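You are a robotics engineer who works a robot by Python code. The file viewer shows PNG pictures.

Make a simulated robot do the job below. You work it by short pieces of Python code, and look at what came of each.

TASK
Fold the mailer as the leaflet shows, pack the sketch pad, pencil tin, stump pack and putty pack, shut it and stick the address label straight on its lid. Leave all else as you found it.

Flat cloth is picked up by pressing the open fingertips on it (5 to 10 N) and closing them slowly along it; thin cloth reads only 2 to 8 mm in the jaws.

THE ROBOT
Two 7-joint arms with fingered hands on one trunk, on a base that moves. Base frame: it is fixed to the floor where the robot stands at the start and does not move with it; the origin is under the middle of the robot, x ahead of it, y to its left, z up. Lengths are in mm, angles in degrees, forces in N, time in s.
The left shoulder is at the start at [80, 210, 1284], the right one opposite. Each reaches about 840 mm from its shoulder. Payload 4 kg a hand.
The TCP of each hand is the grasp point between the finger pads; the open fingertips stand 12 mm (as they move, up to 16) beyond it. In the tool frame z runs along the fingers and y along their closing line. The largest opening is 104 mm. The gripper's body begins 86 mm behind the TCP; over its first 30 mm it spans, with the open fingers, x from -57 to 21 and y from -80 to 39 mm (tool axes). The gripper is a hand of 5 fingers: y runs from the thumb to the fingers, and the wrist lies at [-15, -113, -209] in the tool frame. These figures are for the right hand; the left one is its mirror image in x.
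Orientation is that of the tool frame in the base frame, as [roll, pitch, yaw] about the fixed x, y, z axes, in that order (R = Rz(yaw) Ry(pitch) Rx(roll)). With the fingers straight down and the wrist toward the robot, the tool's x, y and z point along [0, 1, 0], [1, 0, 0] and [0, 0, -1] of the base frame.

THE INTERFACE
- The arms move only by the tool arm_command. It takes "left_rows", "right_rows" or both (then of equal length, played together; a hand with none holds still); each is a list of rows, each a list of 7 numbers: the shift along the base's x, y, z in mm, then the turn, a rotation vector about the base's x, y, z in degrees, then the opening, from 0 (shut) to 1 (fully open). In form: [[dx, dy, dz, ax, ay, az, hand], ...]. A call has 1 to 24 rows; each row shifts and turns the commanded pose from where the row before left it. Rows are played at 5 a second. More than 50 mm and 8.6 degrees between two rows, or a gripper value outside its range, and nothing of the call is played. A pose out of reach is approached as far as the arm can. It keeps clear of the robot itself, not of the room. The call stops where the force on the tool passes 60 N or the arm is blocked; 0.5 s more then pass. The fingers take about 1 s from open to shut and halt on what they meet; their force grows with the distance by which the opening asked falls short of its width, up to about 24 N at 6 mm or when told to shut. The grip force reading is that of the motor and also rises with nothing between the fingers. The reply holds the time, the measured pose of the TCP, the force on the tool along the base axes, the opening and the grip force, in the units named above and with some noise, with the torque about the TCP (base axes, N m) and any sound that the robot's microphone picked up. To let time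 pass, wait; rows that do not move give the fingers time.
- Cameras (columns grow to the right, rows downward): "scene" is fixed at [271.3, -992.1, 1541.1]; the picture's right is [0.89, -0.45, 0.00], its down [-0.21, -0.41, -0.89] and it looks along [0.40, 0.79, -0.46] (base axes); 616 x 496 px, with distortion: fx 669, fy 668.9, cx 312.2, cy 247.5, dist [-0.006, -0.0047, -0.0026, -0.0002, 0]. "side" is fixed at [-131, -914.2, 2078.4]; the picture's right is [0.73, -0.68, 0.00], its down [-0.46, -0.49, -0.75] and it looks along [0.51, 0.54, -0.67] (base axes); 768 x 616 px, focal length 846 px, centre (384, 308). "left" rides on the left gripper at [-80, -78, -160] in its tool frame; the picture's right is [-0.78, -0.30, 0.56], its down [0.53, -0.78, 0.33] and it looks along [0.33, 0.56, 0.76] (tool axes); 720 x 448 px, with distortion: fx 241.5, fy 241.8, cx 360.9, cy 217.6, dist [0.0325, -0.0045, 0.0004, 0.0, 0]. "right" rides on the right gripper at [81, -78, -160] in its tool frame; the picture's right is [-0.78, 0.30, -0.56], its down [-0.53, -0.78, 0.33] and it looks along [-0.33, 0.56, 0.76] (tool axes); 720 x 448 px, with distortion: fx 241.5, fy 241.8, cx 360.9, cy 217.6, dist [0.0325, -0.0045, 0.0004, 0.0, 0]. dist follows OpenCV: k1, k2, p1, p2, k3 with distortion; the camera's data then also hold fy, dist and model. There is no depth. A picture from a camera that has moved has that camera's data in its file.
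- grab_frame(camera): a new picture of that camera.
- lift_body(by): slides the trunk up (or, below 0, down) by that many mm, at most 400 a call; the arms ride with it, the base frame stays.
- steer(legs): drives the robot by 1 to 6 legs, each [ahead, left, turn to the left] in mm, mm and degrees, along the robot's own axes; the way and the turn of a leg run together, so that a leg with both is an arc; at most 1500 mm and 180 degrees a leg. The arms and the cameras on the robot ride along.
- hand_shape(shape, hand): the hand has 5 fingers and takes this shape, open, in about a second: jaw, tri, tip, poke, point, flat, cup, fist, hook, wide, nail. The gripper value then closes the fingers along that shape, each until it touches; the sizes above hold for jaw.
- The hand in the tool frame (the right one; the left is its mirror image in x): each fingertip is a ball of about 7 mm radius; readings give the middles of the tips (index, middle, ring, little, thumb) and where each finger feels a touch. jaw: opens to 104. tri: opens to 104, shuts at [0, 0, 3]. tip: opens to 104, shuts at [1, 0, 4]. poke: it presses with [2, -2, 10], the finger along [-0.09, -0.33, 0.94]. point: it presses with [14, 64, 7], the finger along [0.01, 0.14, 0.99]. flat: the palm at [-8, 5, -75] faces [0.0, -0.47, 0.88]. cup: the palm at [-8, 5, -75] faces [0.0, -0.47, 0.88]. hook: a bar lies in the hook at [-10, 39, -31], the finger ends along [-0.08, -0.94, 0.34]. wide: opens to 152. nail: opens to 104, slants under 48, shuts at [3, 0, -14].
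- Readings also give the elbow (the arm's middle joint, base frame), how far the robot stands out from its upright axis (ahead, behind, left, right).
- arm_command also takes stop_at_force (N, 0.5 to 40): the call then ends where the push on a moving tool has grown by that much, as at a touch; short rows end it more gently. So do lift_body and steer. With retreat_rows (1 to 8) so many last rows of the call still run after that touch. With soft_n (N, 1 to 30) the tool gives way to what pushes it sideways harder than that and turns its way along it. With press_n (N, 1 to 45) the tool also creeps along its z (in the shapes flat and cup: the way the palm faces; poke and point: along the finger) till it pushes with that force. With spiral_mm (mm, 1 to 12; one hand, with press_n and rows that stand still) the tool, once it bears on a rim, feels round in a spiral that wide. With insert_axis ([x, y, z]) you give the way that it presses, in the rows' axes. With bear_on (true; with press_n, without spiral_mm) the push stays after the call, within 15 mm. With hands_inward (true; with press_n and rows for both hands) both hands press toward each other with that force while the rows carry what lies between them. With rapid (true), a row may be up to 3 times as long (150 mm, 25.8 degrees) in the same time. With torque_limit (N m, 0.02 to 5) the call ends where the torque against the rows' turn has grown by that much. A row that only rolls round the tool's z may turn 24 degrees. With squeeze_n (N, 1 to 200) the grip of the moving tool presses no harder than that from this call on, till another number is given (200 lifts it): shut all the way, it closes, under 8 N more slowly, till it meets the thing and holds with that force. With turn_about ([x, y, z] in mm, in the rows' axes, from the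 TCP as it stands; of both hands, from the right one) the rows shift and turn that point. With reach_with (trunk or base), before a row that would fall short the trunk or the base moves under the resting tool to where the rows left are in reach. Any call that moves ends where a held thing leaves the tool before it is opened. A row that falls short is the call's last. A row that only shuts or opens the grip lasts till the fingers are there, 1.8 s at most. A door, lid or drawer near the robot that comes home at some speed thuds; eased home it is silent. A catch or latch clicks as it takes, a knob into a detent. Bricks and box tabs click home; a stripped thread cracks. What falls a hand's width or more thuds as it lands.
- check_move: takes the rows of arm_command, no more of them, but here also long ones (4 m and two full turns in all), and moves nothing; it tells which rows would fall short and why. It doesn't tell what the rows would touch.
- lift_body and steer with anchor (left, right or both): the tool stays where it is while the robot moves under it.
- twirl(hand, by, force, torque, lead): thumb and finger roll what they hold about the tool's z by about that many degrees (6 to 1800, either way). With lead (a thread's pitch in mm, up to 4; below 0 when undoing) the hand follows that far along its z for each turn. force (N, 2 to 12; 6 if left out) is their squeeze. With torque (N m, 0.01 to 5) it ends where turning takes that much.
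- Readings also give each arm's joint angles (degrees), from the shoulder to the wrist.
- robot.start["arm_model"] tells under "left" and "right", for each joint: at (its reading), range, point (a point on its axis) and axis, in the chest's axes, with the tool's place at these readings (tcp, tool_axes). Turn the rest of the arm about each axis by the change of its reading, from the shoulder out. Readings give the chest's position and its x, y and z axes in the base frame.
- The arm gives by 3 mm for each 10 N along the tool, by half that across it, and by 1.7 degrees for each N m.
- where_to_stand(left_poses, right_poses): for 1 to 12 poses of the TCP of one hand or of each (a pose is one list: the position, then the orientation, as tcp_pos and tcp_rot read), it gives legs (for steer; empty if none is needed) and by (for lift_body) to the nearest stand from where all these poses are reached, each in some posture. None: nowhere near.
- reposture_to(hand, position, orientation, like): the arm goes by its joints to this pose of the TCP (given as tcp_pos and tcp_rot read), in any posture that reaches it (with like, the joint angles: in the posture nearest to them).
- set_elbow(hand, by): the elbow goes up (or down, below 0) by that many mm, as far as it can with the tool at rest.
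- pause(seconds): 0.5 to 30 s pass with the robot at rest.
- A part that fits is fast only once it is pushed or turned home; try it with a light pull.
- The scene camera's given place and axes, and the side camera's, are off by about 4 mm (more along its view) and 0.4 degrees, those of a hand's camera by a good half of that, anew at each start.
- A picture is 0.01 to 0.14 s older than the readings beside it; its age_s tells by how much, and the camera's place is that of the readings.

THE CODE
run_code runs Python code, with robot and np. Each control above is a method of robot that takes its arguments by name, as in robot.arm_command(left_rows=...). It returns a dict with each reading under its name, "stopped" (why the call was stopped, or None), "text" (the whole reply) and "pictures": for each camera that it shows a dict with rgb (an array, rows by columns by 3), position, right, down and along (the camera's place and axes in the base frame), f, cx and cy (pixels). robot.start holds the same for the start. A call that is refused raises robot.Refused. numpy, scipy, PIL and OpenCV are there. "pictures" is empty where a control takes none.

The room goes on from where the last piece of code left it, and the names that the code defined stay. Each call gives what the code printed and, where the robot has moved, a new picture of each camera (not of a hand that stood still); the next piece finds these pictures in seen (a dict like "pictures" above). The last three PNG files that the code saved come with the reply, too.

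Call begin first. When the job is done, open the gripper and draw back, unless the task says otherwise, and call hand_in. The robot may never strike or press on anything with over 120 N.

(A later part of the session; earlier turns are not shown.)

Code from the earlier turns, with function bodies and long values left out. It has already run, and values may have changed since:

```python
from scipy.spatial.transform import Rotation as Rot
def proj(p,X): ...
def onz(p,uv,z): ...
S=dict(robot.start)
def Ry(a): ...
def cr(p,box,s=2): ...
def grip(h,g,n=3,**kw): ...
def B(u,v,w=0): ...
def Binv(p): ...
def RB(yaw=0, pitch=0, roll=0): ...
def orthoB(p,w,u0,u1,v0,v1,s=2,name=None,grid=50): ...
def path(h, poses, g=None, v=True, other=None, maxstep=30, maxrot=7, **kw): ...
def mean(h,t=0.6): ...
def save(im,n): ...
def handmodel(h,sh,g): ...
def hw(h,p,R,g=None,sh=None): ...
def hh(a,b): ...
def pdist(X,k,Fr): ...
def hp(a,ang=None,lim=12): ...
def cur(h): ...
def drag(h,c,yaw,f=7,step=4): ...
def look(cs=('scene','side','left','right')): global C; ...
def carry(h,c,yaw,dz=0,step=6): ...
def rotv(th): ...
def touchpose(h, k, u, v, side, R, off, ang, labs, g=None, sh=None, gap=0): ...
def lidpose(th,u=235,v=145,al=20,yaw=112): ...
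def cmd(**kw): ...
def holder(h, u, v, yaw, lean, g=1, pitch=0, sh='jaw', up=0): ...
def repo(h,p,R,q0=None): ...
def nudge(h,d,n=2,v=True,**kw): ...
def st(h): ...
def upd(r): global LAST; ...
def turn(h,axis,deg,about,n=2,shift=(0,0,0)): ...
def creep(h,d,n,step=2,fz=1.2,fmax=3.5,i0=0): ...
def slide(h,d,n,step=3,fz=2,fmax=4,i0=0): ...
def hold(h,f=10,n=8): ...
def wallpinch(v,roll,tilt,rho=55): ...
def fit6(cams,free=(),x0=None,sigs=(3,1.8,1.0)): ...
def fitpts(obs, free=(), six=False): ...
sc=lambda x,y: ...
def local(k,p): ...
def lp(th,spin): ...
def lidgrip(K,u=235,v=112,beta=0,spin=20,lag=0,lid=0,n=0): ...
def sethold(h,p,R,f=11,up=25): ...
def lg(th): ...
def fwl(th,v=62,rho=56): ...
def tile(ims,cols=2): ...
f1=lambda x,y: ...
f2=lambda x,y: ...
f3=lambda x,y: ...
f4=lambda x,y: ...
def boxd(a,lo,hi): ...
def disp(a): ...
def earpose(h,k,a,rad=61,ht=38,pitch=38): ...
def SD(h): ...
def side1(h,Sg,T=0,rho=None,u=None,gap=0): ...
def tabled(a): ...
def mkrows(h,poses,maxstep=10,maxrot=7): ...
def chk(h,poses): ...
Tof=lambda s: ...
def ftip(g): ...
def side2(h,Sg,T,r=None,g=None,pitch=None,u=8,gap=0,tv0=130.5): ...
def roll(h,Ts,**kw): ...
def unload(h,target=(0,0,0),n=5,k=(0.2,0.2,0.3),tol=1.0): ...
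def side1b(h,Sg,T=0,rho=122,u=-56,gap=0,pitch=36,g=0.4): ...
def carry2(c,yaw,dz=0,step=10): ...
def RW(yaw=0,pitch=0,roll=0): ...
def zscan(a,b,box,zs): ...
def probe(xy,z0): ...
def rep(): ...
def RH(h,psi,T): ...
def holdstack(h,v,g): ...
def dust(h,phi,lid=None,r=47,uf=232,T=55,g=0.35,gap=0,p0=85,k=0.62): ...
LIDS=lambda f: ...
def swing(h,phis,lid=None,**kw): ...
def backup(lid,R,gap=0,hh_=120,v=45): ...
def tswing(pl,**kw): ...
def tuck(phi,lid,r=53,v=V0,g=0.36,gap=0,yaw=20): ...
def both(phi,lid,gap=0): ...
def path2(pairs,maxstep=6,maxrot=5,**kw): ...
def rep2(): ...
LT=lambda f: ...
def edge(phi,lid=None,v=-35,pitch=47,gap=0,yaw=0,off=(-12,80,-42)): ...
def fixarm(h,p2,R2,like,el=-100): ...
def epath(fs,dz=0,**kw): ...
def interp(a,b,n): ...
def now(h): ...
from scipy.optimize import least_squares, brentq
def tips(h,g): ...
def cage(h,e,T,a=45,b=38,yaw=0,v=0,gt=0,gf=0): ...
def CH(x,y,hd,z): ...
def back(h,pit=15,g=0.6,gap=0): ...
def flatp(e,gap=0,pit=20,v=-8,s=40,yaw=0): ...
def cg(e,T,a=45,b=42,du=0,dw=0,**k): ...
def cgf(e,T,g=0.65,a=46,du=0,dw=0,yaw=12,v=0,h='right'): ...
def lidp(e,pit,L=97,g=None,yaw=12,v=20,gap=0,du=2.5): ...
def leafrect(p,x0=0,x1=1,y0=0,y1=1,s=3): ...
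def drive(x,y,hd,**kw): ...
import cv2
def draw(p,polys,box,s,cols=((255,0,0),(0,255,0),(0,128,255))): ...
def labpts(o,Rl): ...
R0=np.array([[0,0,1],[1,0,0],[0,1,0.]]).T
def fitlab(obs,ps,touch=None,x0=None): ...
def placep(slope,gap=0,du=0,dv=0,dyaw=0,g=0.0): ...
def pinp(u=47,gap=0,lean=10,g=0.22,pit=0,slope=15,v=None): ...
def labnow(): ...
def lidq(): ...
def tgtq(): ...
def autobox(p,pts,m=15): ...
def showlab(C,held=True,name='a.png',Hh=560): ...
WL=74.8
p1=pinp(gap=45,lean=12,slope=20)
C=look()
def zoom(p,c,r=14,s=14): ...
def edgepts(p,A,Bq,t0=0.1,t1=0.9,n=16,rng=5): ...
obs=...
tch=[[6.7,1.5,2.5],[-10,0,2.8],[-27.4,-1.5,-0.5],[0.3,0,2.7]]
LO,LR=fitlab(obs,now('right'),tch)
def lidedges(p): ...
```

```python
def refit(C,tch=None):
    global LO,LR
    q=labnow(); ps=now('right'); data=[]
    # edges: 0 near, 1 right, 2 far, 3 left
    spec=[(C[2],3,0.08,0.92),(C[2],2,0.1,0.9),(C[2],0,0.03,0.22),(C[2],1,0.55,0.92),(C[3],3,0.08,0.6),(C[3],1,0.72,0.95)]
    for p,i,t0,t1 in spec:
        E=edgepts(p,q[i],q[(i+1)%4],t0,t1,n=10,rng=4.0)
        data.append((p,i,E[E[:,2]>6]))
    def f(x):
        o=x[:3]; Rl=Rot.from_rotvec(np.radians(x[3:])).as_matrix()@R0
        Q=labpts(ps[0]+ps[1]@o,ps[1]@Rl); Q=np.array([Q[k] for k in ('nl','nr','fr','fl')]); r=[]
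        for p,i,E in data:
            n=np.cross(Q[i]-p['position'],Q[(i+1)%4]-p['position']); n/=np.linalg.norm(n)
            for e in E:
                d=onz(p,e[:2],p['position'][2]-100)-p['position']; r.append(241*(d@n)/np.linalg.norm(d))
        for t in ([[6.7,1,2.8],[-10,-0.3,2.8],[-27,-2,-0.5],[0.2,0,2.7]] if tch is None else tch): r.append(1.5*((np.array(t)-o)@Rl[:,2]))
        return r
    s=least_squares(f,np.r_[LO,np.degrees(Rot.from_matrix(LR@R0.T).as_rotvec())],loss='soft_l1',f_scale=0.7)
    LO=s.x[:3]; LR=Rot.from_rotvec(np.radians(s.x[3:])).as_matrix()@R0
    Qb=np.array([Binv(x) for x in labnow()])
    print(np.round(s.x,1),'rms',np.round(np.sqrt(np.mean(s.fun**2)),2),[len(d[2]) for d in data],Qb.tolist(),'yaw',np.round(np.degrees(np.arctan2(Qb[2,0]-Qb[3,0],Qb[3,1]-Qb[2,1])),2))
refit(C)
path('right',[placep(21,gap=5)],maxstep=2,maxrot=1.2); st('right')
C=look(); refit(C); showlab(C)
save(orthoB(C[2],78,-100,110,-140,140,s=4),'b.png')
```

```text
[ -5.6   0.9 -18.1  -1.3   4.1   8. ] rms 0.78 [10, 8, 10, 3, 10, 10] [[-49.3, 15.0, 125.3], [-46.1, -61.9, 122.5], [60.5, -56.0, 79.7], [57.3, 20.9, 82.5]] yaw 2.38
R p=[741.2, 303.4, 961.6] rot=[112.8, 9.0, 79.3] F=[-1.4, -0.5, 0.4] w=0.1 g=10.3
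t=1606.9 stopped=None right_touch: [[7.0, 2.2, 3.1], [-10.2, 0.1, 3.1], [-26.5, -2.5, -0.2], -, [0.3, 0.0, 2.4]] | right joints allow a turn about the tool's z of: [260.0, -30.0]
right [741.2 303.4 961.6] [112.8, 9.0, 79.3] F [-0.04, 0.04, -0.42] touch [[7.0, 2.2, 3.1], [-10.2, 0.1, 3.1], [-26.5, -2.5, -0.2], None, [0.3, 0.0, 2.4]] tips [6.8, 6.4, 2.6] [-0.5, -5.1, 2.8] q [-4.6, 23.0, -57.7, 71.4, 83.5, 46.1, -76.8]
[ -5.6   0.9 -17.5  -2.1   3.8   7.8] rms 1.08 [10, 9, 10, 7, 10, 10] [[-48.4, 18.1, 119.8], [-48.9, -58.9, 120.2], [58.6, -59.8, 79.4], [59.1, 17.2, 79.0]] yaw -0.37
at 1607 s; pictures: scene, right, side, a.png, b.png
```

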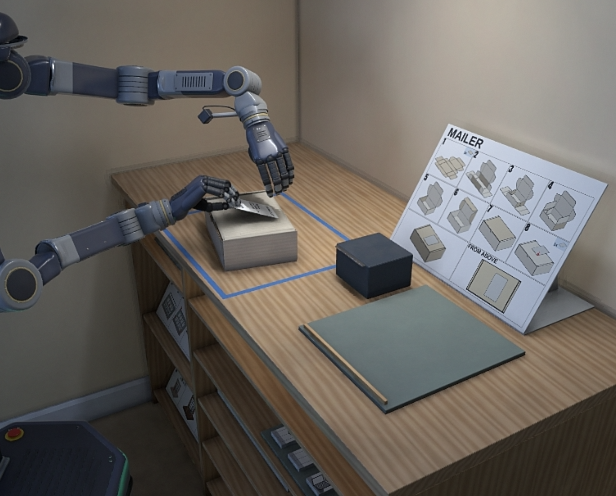

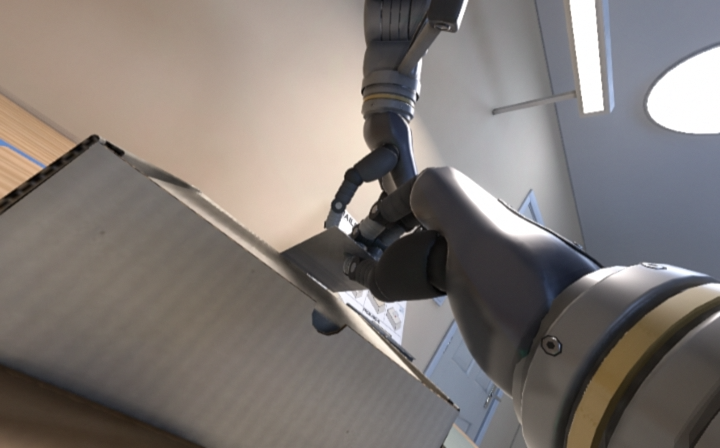

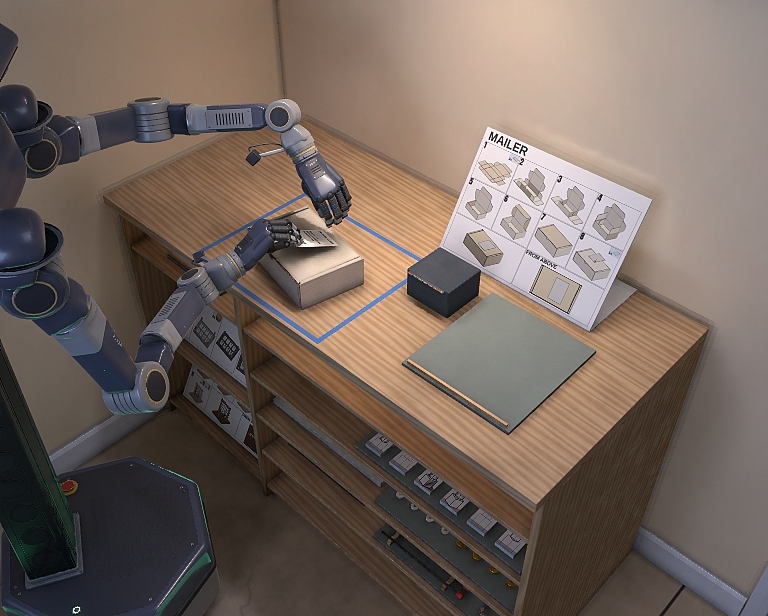

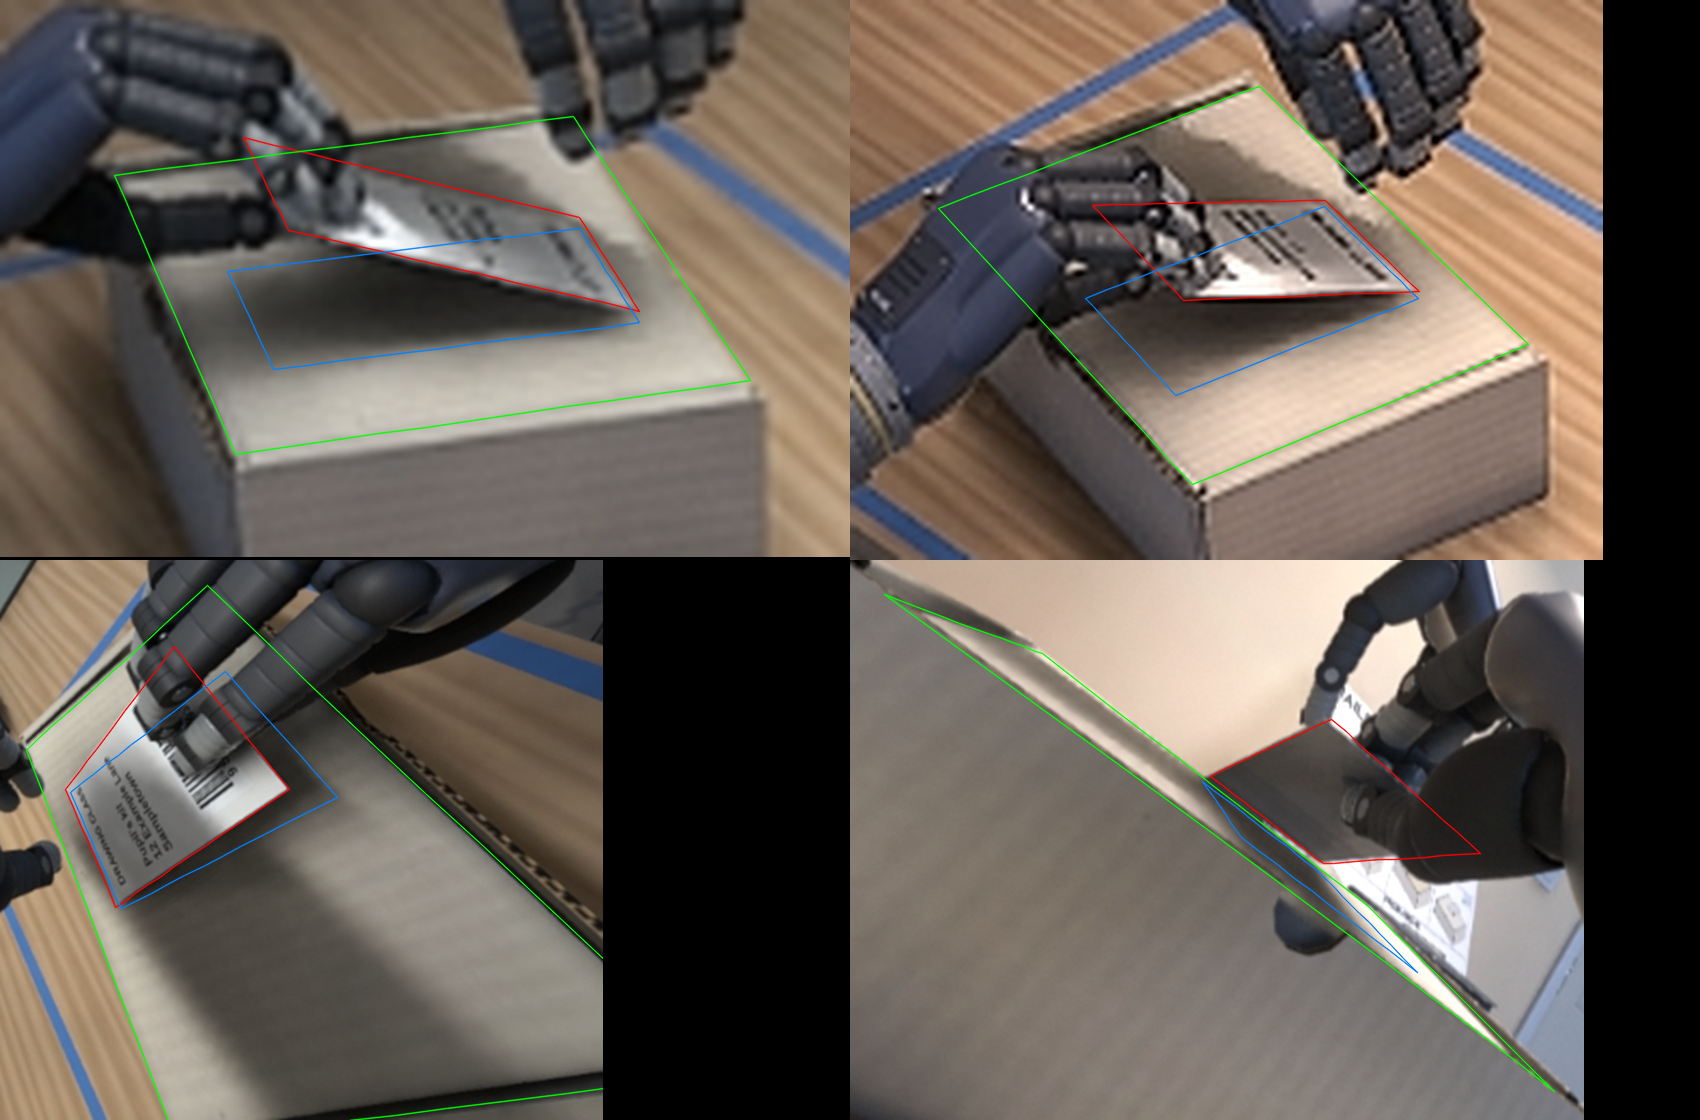

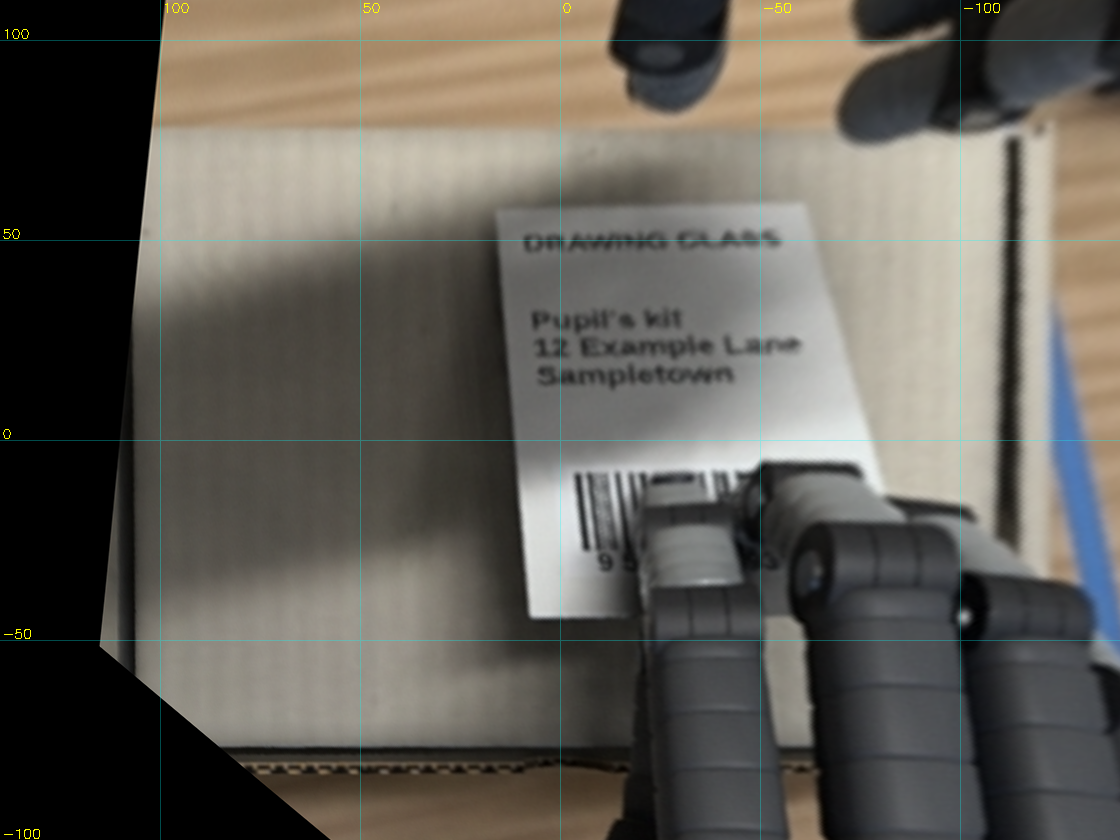

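```python
a1=placep(22,gap=3,dyaw=-1.0); a2=placep(22,gap=-3,dyaw=-1.0,du=-1)
print(Binv(a2[0]),hp(hw('right',*a2,'jaw'),lim=15))
path('right',[a1],maxstep=1.5,maxrot=1.0,v=False)
path('right',[a2],maxstep=1.5,maxrot=1.0); print(mean('right'),LAST.get('heard')); st('right')
C=look(); refit(C); showlab(C)
save(orthoB(C[2],75,-100,110,-140,140,s=4),'b.png')
```

```text
[-32.9 -14.2 106.2] 
R p=[743.3, 305.3, 956.6] rot=[114.2, 8.7, 78.9] F=[-0.3, 1.0, 0.8] w=0.1 g=10.6
t=1608.8 stopped=None right_touch: [[8.2, 2.2, 4.0], [-9.8, -0.6, 4.1], [-26.2, -3.1, 0.3], -, [-0.3, 0.4, 1.0]] | right joints allow a turn about the tool's z of: [260.0, -30.0]
[-0.26, 0.08, 0.37] None
right [743.2 305.3 956.6] [114.2, 8.7, 78.9] F [-0.26, 0.08, 0.37] touch [[7.4, 2.7, 4.2], [-9.7, -0.3, 3.4], [-25.1, -2.6, 0.1], None, [0.2, 0.3, 2.3]] tips [6.8, 6.4, 2.6] [-0.4, -4.6, 1.4] q [-6.3, 23.3, -56.5, 70.8, 85.8, 46.4, -78.3]
[ -5.7   2.4 -19.7  -3.    3.5   8.4] rms 1.98 [10, 9, 10, 8, 10, 10] [[-47.3, 20.7, 117.9], [-49.2, -56.3, 117.4], [58.0, -58.6, 75.7], [59.9, 18.4, 76.3]] yaw -1.41
at 1609 s; pictures: scene, right, side, a.png, b.png
```

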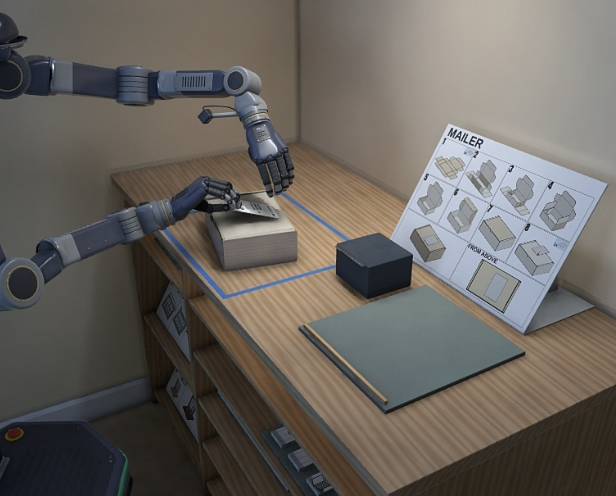

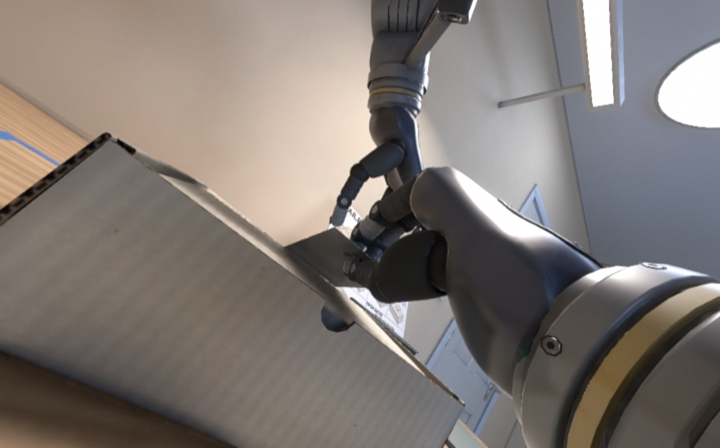

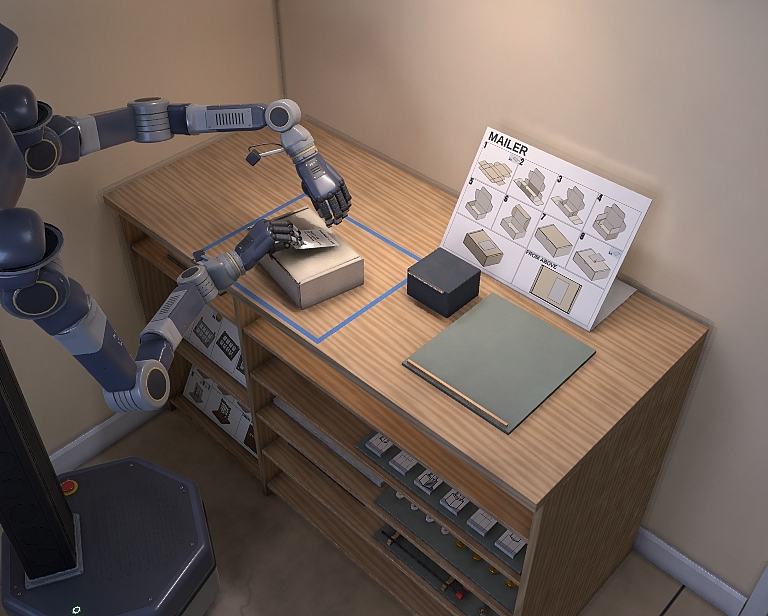

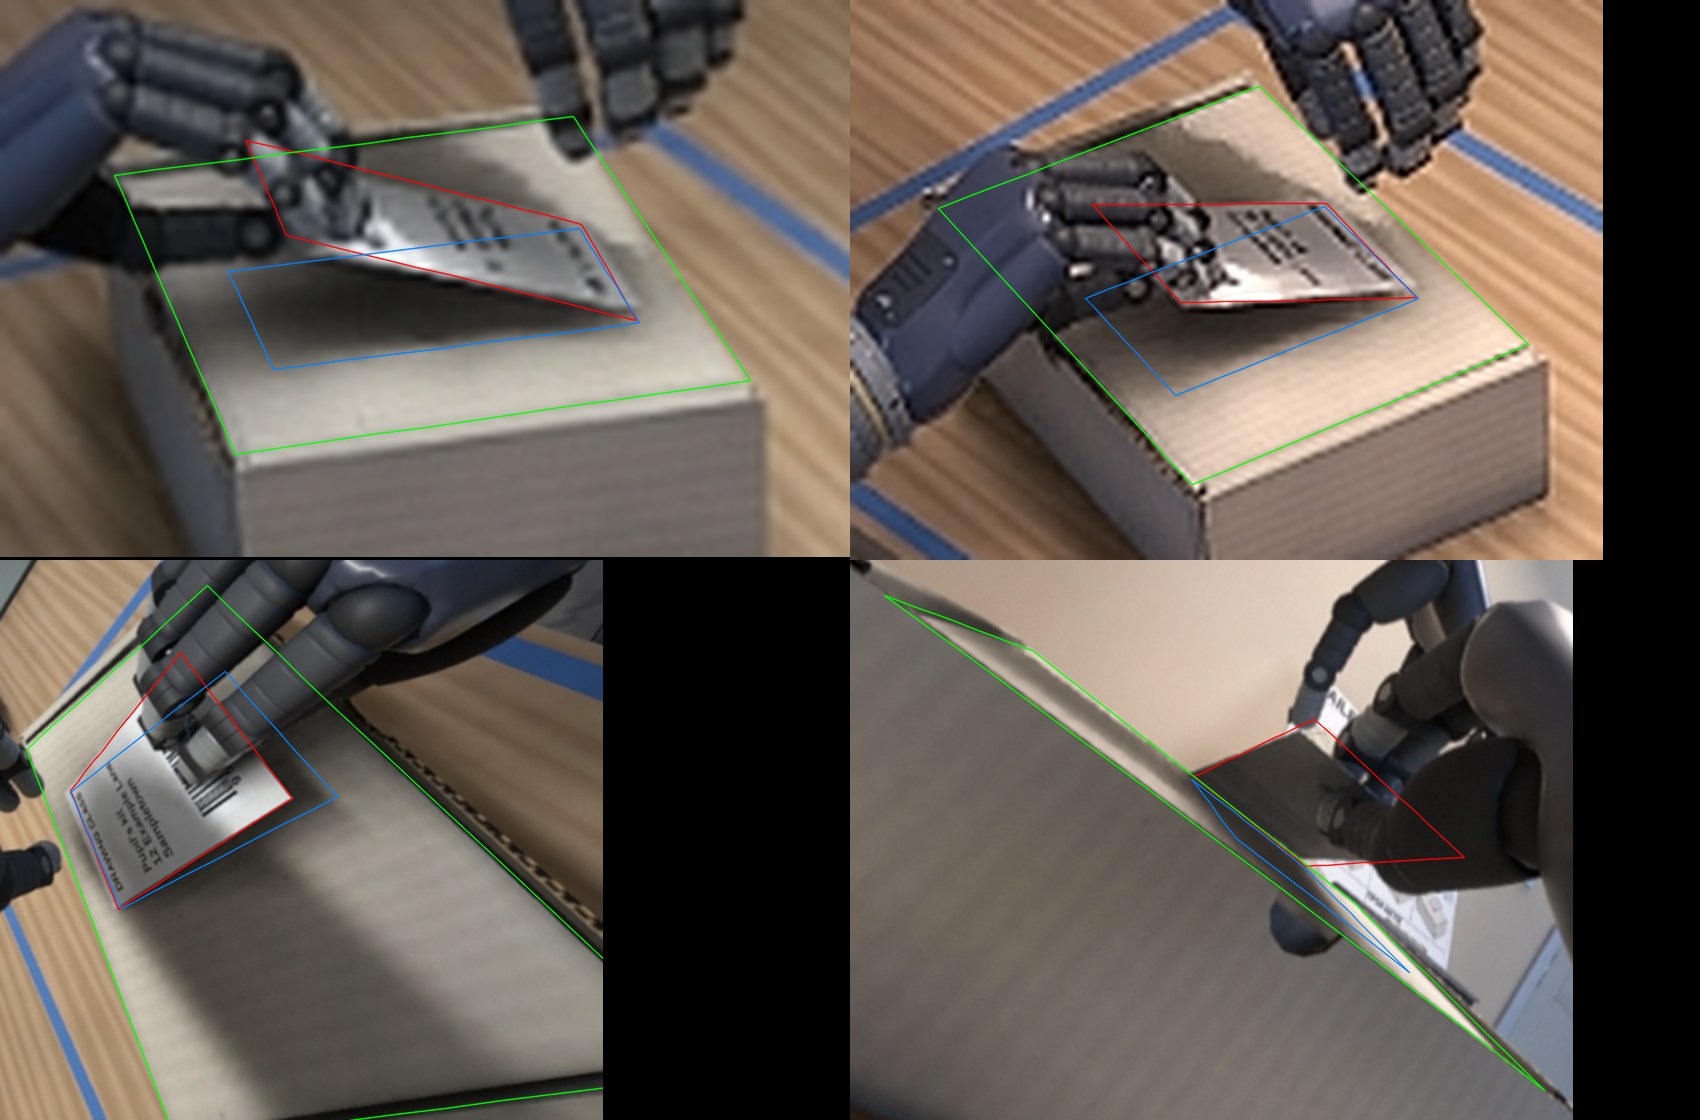

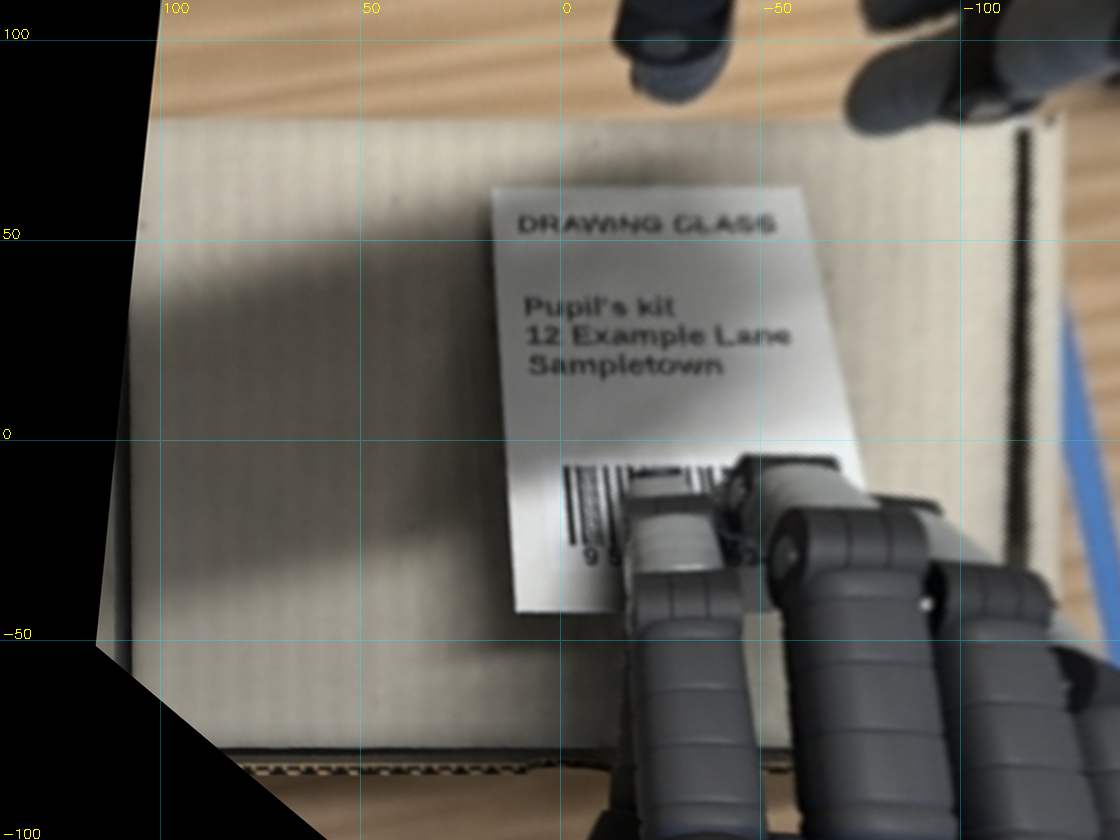

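```python
U=B(1,0,0)-B(0,0,0); V=B(0,1,0)-B(0,0,0); Z=np.array([0,0,1.])
ps=a2
path('right',[(ps[0]+3*Z-2*U,ps[1],0.0),(ps[0]+3*Z-4.5*U,ps[1],0.0),(ps[0]-4.5*U,ps[1],0.0)],maxstep=1.5); print(mean('right'),LAST.get('heard')); st('right'); print(Binv(now('right')[0]))
C=look()
save(orthoB(C[2],75,-100,110,-140,140,s=4),'b.png')
```

```text
R p=[736.0, 305.4, 955.2] rot=[114.2, 8.7, 79.0] F=[1.4, -0.4, 0.6] w=0.1 g=10.2
t=1611.3 stopped=None right_touch: [[6.8, 2.2, 4.3], [-9.8, -0.1, 4.1], [-26.3, -2.4, -0.3], -, [-0.2, 0.2, 2.6]] | right joints allow a turn about the tool's z of: [260.0, -30.0]
[-0.13, 0.02, -0.04] None
right [735.9 305.2 955. ] [114.1, 8.7, 79.0] F [-0.13, 0.02, -0.04] touch [[7.0, 2.2, 4.2], [-9.6, -1.0, 4.3], [-26.8, -3.1, 0.1], None, [0.2, 0.0, 1.7]] tips [6.8, 6.4, 2.6] [-0.4, -4.6, 1.4] q [-5.8, 22.1, -56.7, 71.8, 85.0, 46.4, -78.5]
[-38.3 -15.5 105. ]
at 1612 s; pictures: scene, right, side, b.png
```

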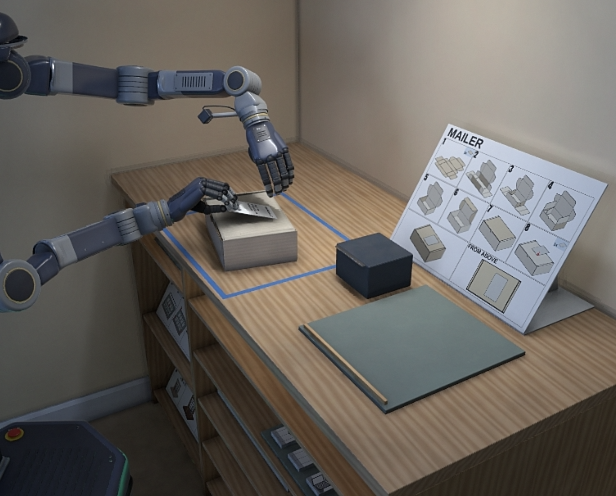

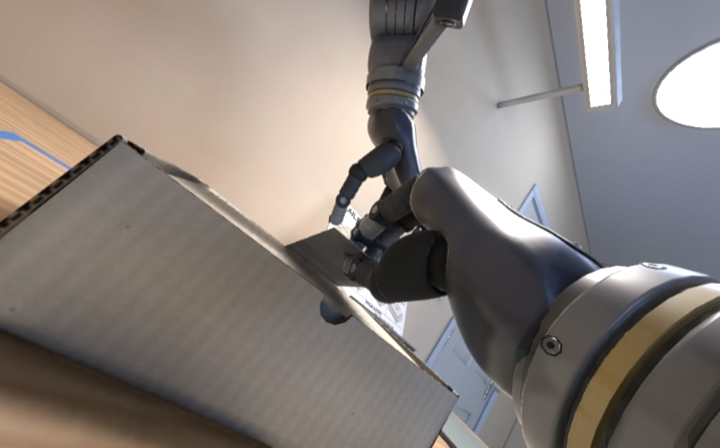

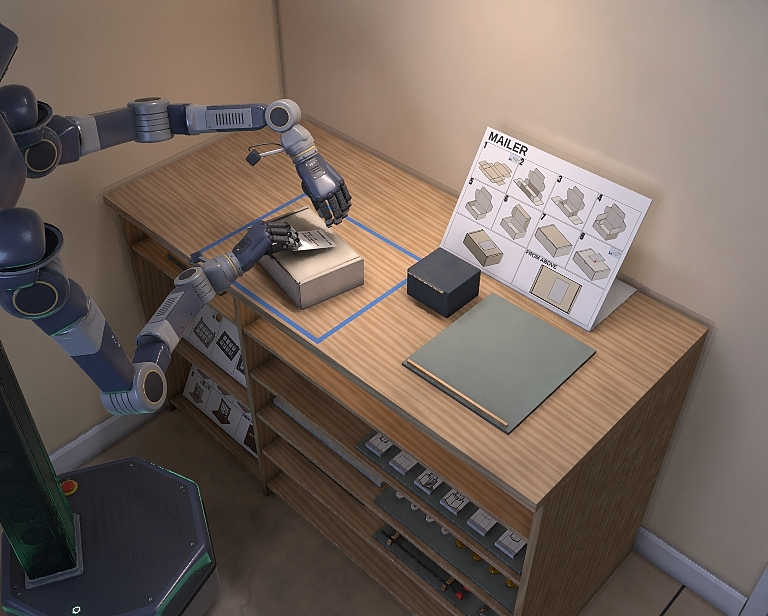

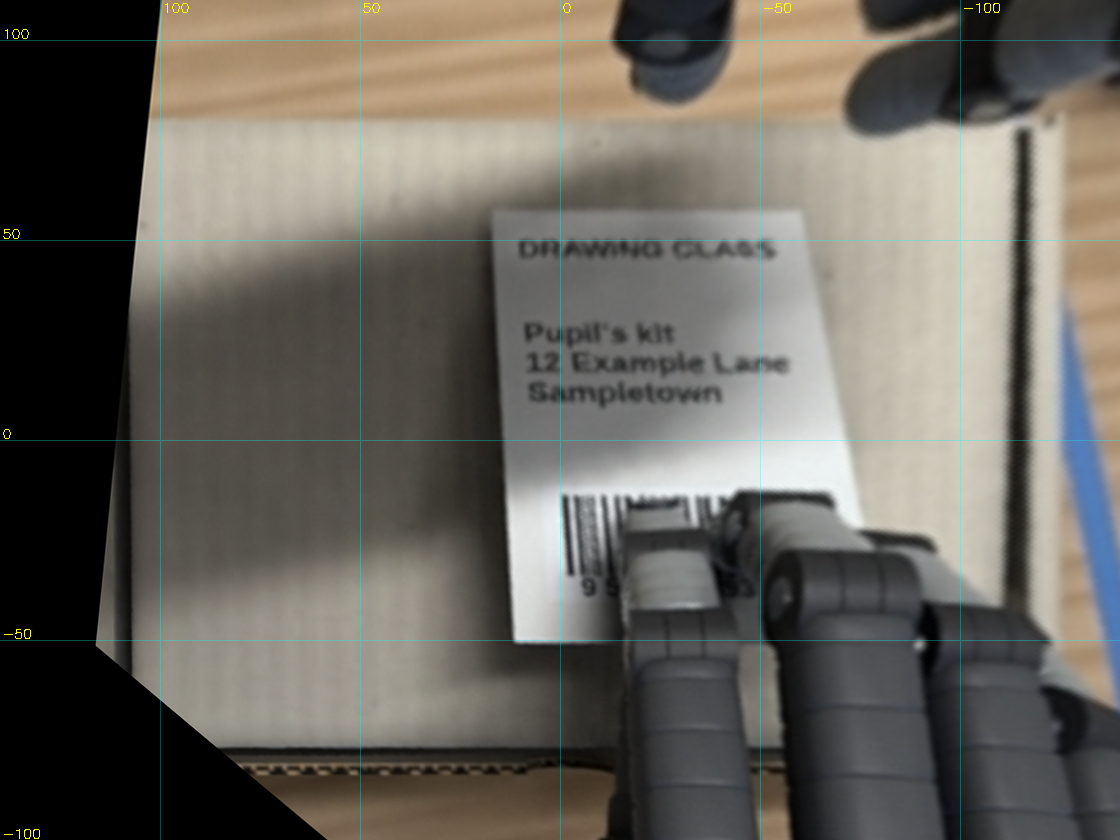

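```python
def pin2(u=45,gap=0,lean=12,g=0.22,slope=18.5,uf=57.2,v=-20.5):
    R=RB(-80,3)@Ry(lean); t=tips('left',g); m=(t['index']+t['thumb'])/2
    X=B(u,v,WL+0.5+(uf-u)*np.tan(np.radians(slope))+7.5+gap)
    return (X-R@m,R,g)
pp=pin2(); t=tips('left',0.22); print({k:Binv(pp[0]+pp[1]@x) for k,x in t.items()}, hh(hw('left',*pp,'jaw'),cur('right')))
ps=now('right')
for g,dz,du in ((0,0,0),(0.1,0,0),(0.1,2,-15),(0.1,2,-30),(0.1,5,-45)):
    print(g,dz,du,hp(hw('right',ps[0]+dz*Z+du*U,ps[1],g,'jaw'),lim=15))
path('left',[pin2(gap=15),pin2(gap=4)],maxstep=6); st('left')
hold('left',3,8)
print(mean('left'),mean('right'),Binv(now('left')[0]),Binv(pp[0]),LAST.get('left_touch'))
C=look()
save(tile([orthoB(C[2],75,-100,110,-140,140,s=3),cr(C[0],(195,160,305,275),5.5)]),'b.png')
```

```text
{'index': array([ 45.6, -40. ,  86.8]), 'middle': array([ 61.9, -36.9,  90.3]), 'ring': array([ 76.9, -33.9,  97.6]), 'thumb': array([44.4, -1. , 87. ])} (50.4, 'cam', 'index')
0 0 0 
0.1 0 0 lid/thumb:5 F/thumb:7 T/thumb:8
0.1 2 -15 F/thumb:6 T/thumb:7 lid/thumb:7
0.1 2 -30 F/thumb:9 T/thumb:11 lid/thumb:11
0.1 5 -45 
L p=[818.8, 288.2, 942.8] rot=[176.9, -12.1, 1.2] F=[-0.3, 0.5, 0.5] w=22.9 g=0.1
t=1613.9 stopped=None right_touch: [[6.4, 1.0, 4.6], [-10.1, -1.8, 4.1], [-25.9, -2.4, -0.3], -, [-0.1, 0.0, 2.0]] | left joints allow a turn about the tool's z of: [60.0, -180.0]
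left [818.8 288.2 942.8] [176.9, -12.1, 1.2] F [0.12, 0.07, -0.07] touch None tips [-6.4, 18.0, 3.7] [0.3, -19.0, 2.9] q [34.0, 71.4, -78.2, 62.5, 87.6, -53.8, -48.6]
left [820.2 287.4 944.3] [176.9, -12.2, 1.2] F [0.03, 0.04, 2.31] touch [None, None, None, None, [-2.5, -23.2, 11.8]] tips [-6.4, 18.0, 3.7] [0.3, -19.0, 2.9] q [33.9, 71.3, -78.2, 62.2, 87.5, -53.7, -48.8]
[0.74, -0.21, 3.36] [-0.02, 0.36, -0.12] [ 47.9 -19.1  94.4] [ 47.2 -20.3  90.9] [None, None, None, None, [-2.7, -23.4, 13.1]]
at 1617 s; pictures: scene, left, side, b.png
```

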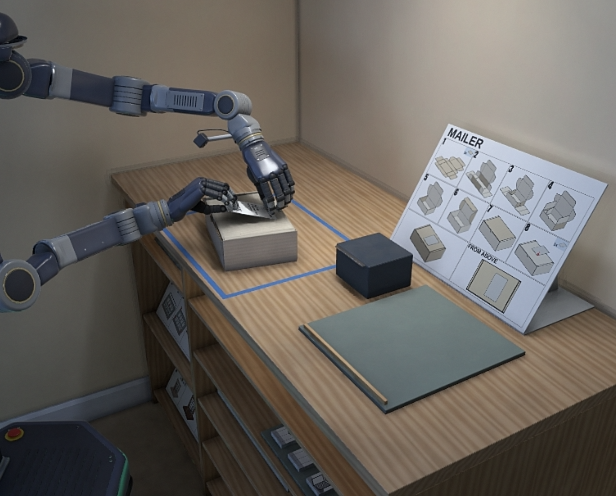

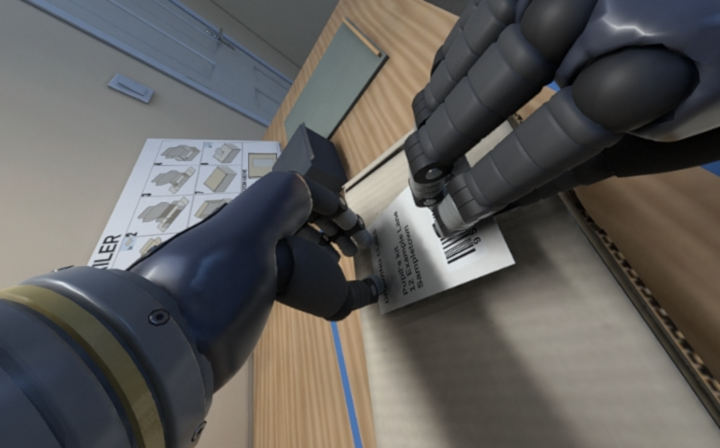

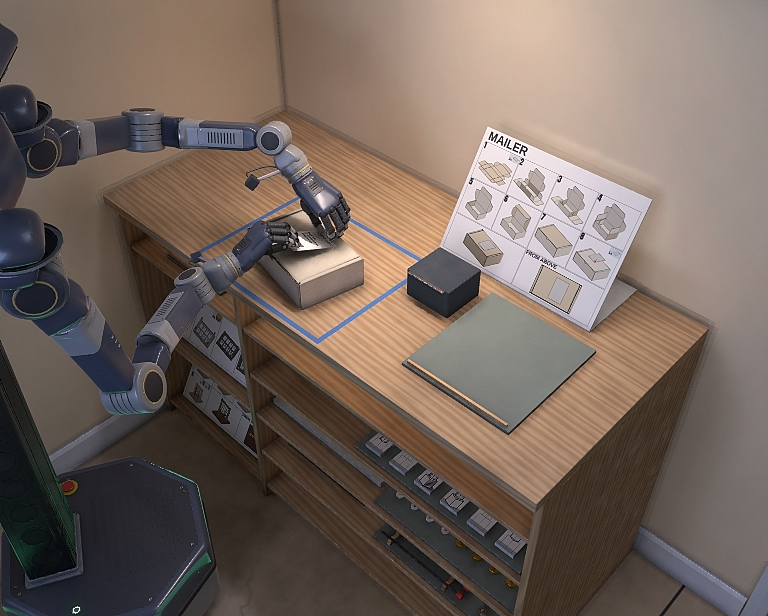

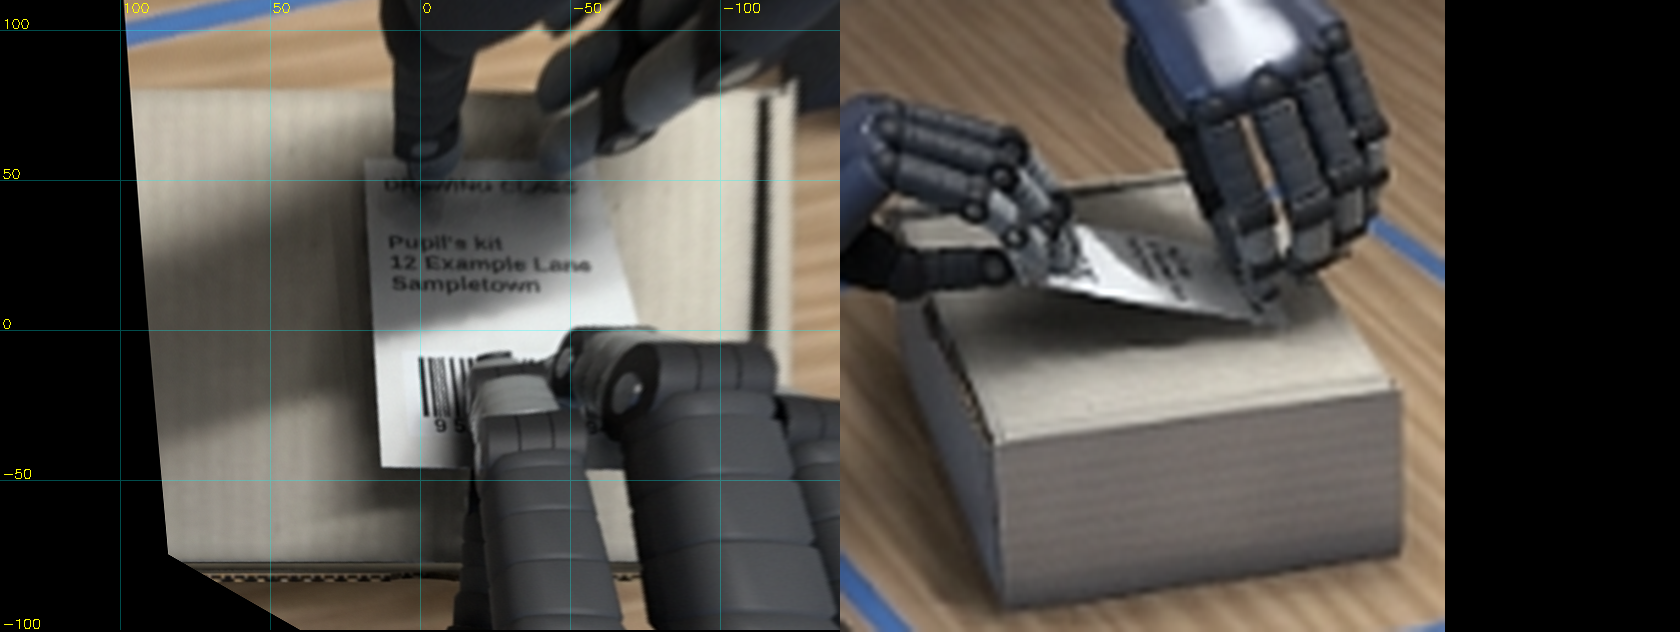

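```python
pl_=now('left'); tt=tips('left',0.22)['thumb']; piv=pl_[0]+pl_[1]@tt
Rn=RB(-80,-1)@Ry(12)
path('left',[(piv-Rn@tt,Rn,0.22)],maxstep=2,maxrot=1.5,v=False)
hold('left',3.5,6)
print(mean('left'),LAST.get('left_touch'))
ps=now('right')
grip('right',0.1,n=3); st('right')
C=look(); im1=orthoB(C[2],75,-100,110,-140,140,s=2.6); im2=cr(C[0],(195,160,305,275),4.7)
path('right',[(ps[0]+1.5*Z-8*U,ps[1],0.1)],maxstep=2.5); st('right'); st('left')
C=look()
save(tile([im1,im2,orthoB(C[2],75,-100,110,-140,140,s=2.6),cr(C[0],(195,160,305,275),4.7)]),'b.png')
```

```text
!! stopped in row 2 (left hand): the held thing left the tool; the commanded pose is now the measured one []
left [822.5 287.4 942.6] [-179.3, -11.8, 0.5] F [1.54, -1.99, 3.78] touch [[-10.0, 17.8, 12.2], None, None, None, None] tips [-6.0, 16.7, 5.2] [-0.2, -19.3, 3.2] q [31.5, 73.2, -79.0, 60.1, 86.3, -56.0, -46.7]
[0.27, 0.73, 2.76] [[-9.6, 19.6, 12.0], None, None, None, None]
right [736.  305.1 954.9] [114.2, 8.7, 79.0] F [-0.33, 0.2, -0.22] touch None tips [6.3, 10.4, 3.0] [0.7, -11.2, 2.8] q [-5.8, 22.1, -56.7, 71.8, 85.1, 46.4, -78.6]
R p=[728.8, 306.9, 956.8] rot=[114.2, 8.7, 79.0] F=[0.0, -0.3, 0.6] w=6.9 g=0.0
t=1622.2 stopped=None left_touch: [[-9.7, 19.0, 11.9], -, -, -, -] | right joints allow a turn about the tool's z of: [260.0, -30.0]
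right [728.8 306.9 956.8] [114.2, 8.7, 79.0] F [-0.33, 0.2, -0.22] touch None tips [6.3, 10.4, 3.0] [0.7, -11.2, 2.8] q [-5.1, 20.5, -56.8, 73.6, 84.5, 46.3, -79.6]
left [821.  286.2 942.6] [-179.5, -11.8, 0.5] F [0.52, 0.2, 2.5] touch [[-9.7, 19.0, 11.9], None, None, None, None] tips [-6.1, 18.7, 5.3] [-0.4, -20.1, 2.9] q [31.5, 73.2, -79.0, 60.2, 86.3, -56.0, -46.7]
at 1622 s; pictures: scene, right, left, side, b.png
```

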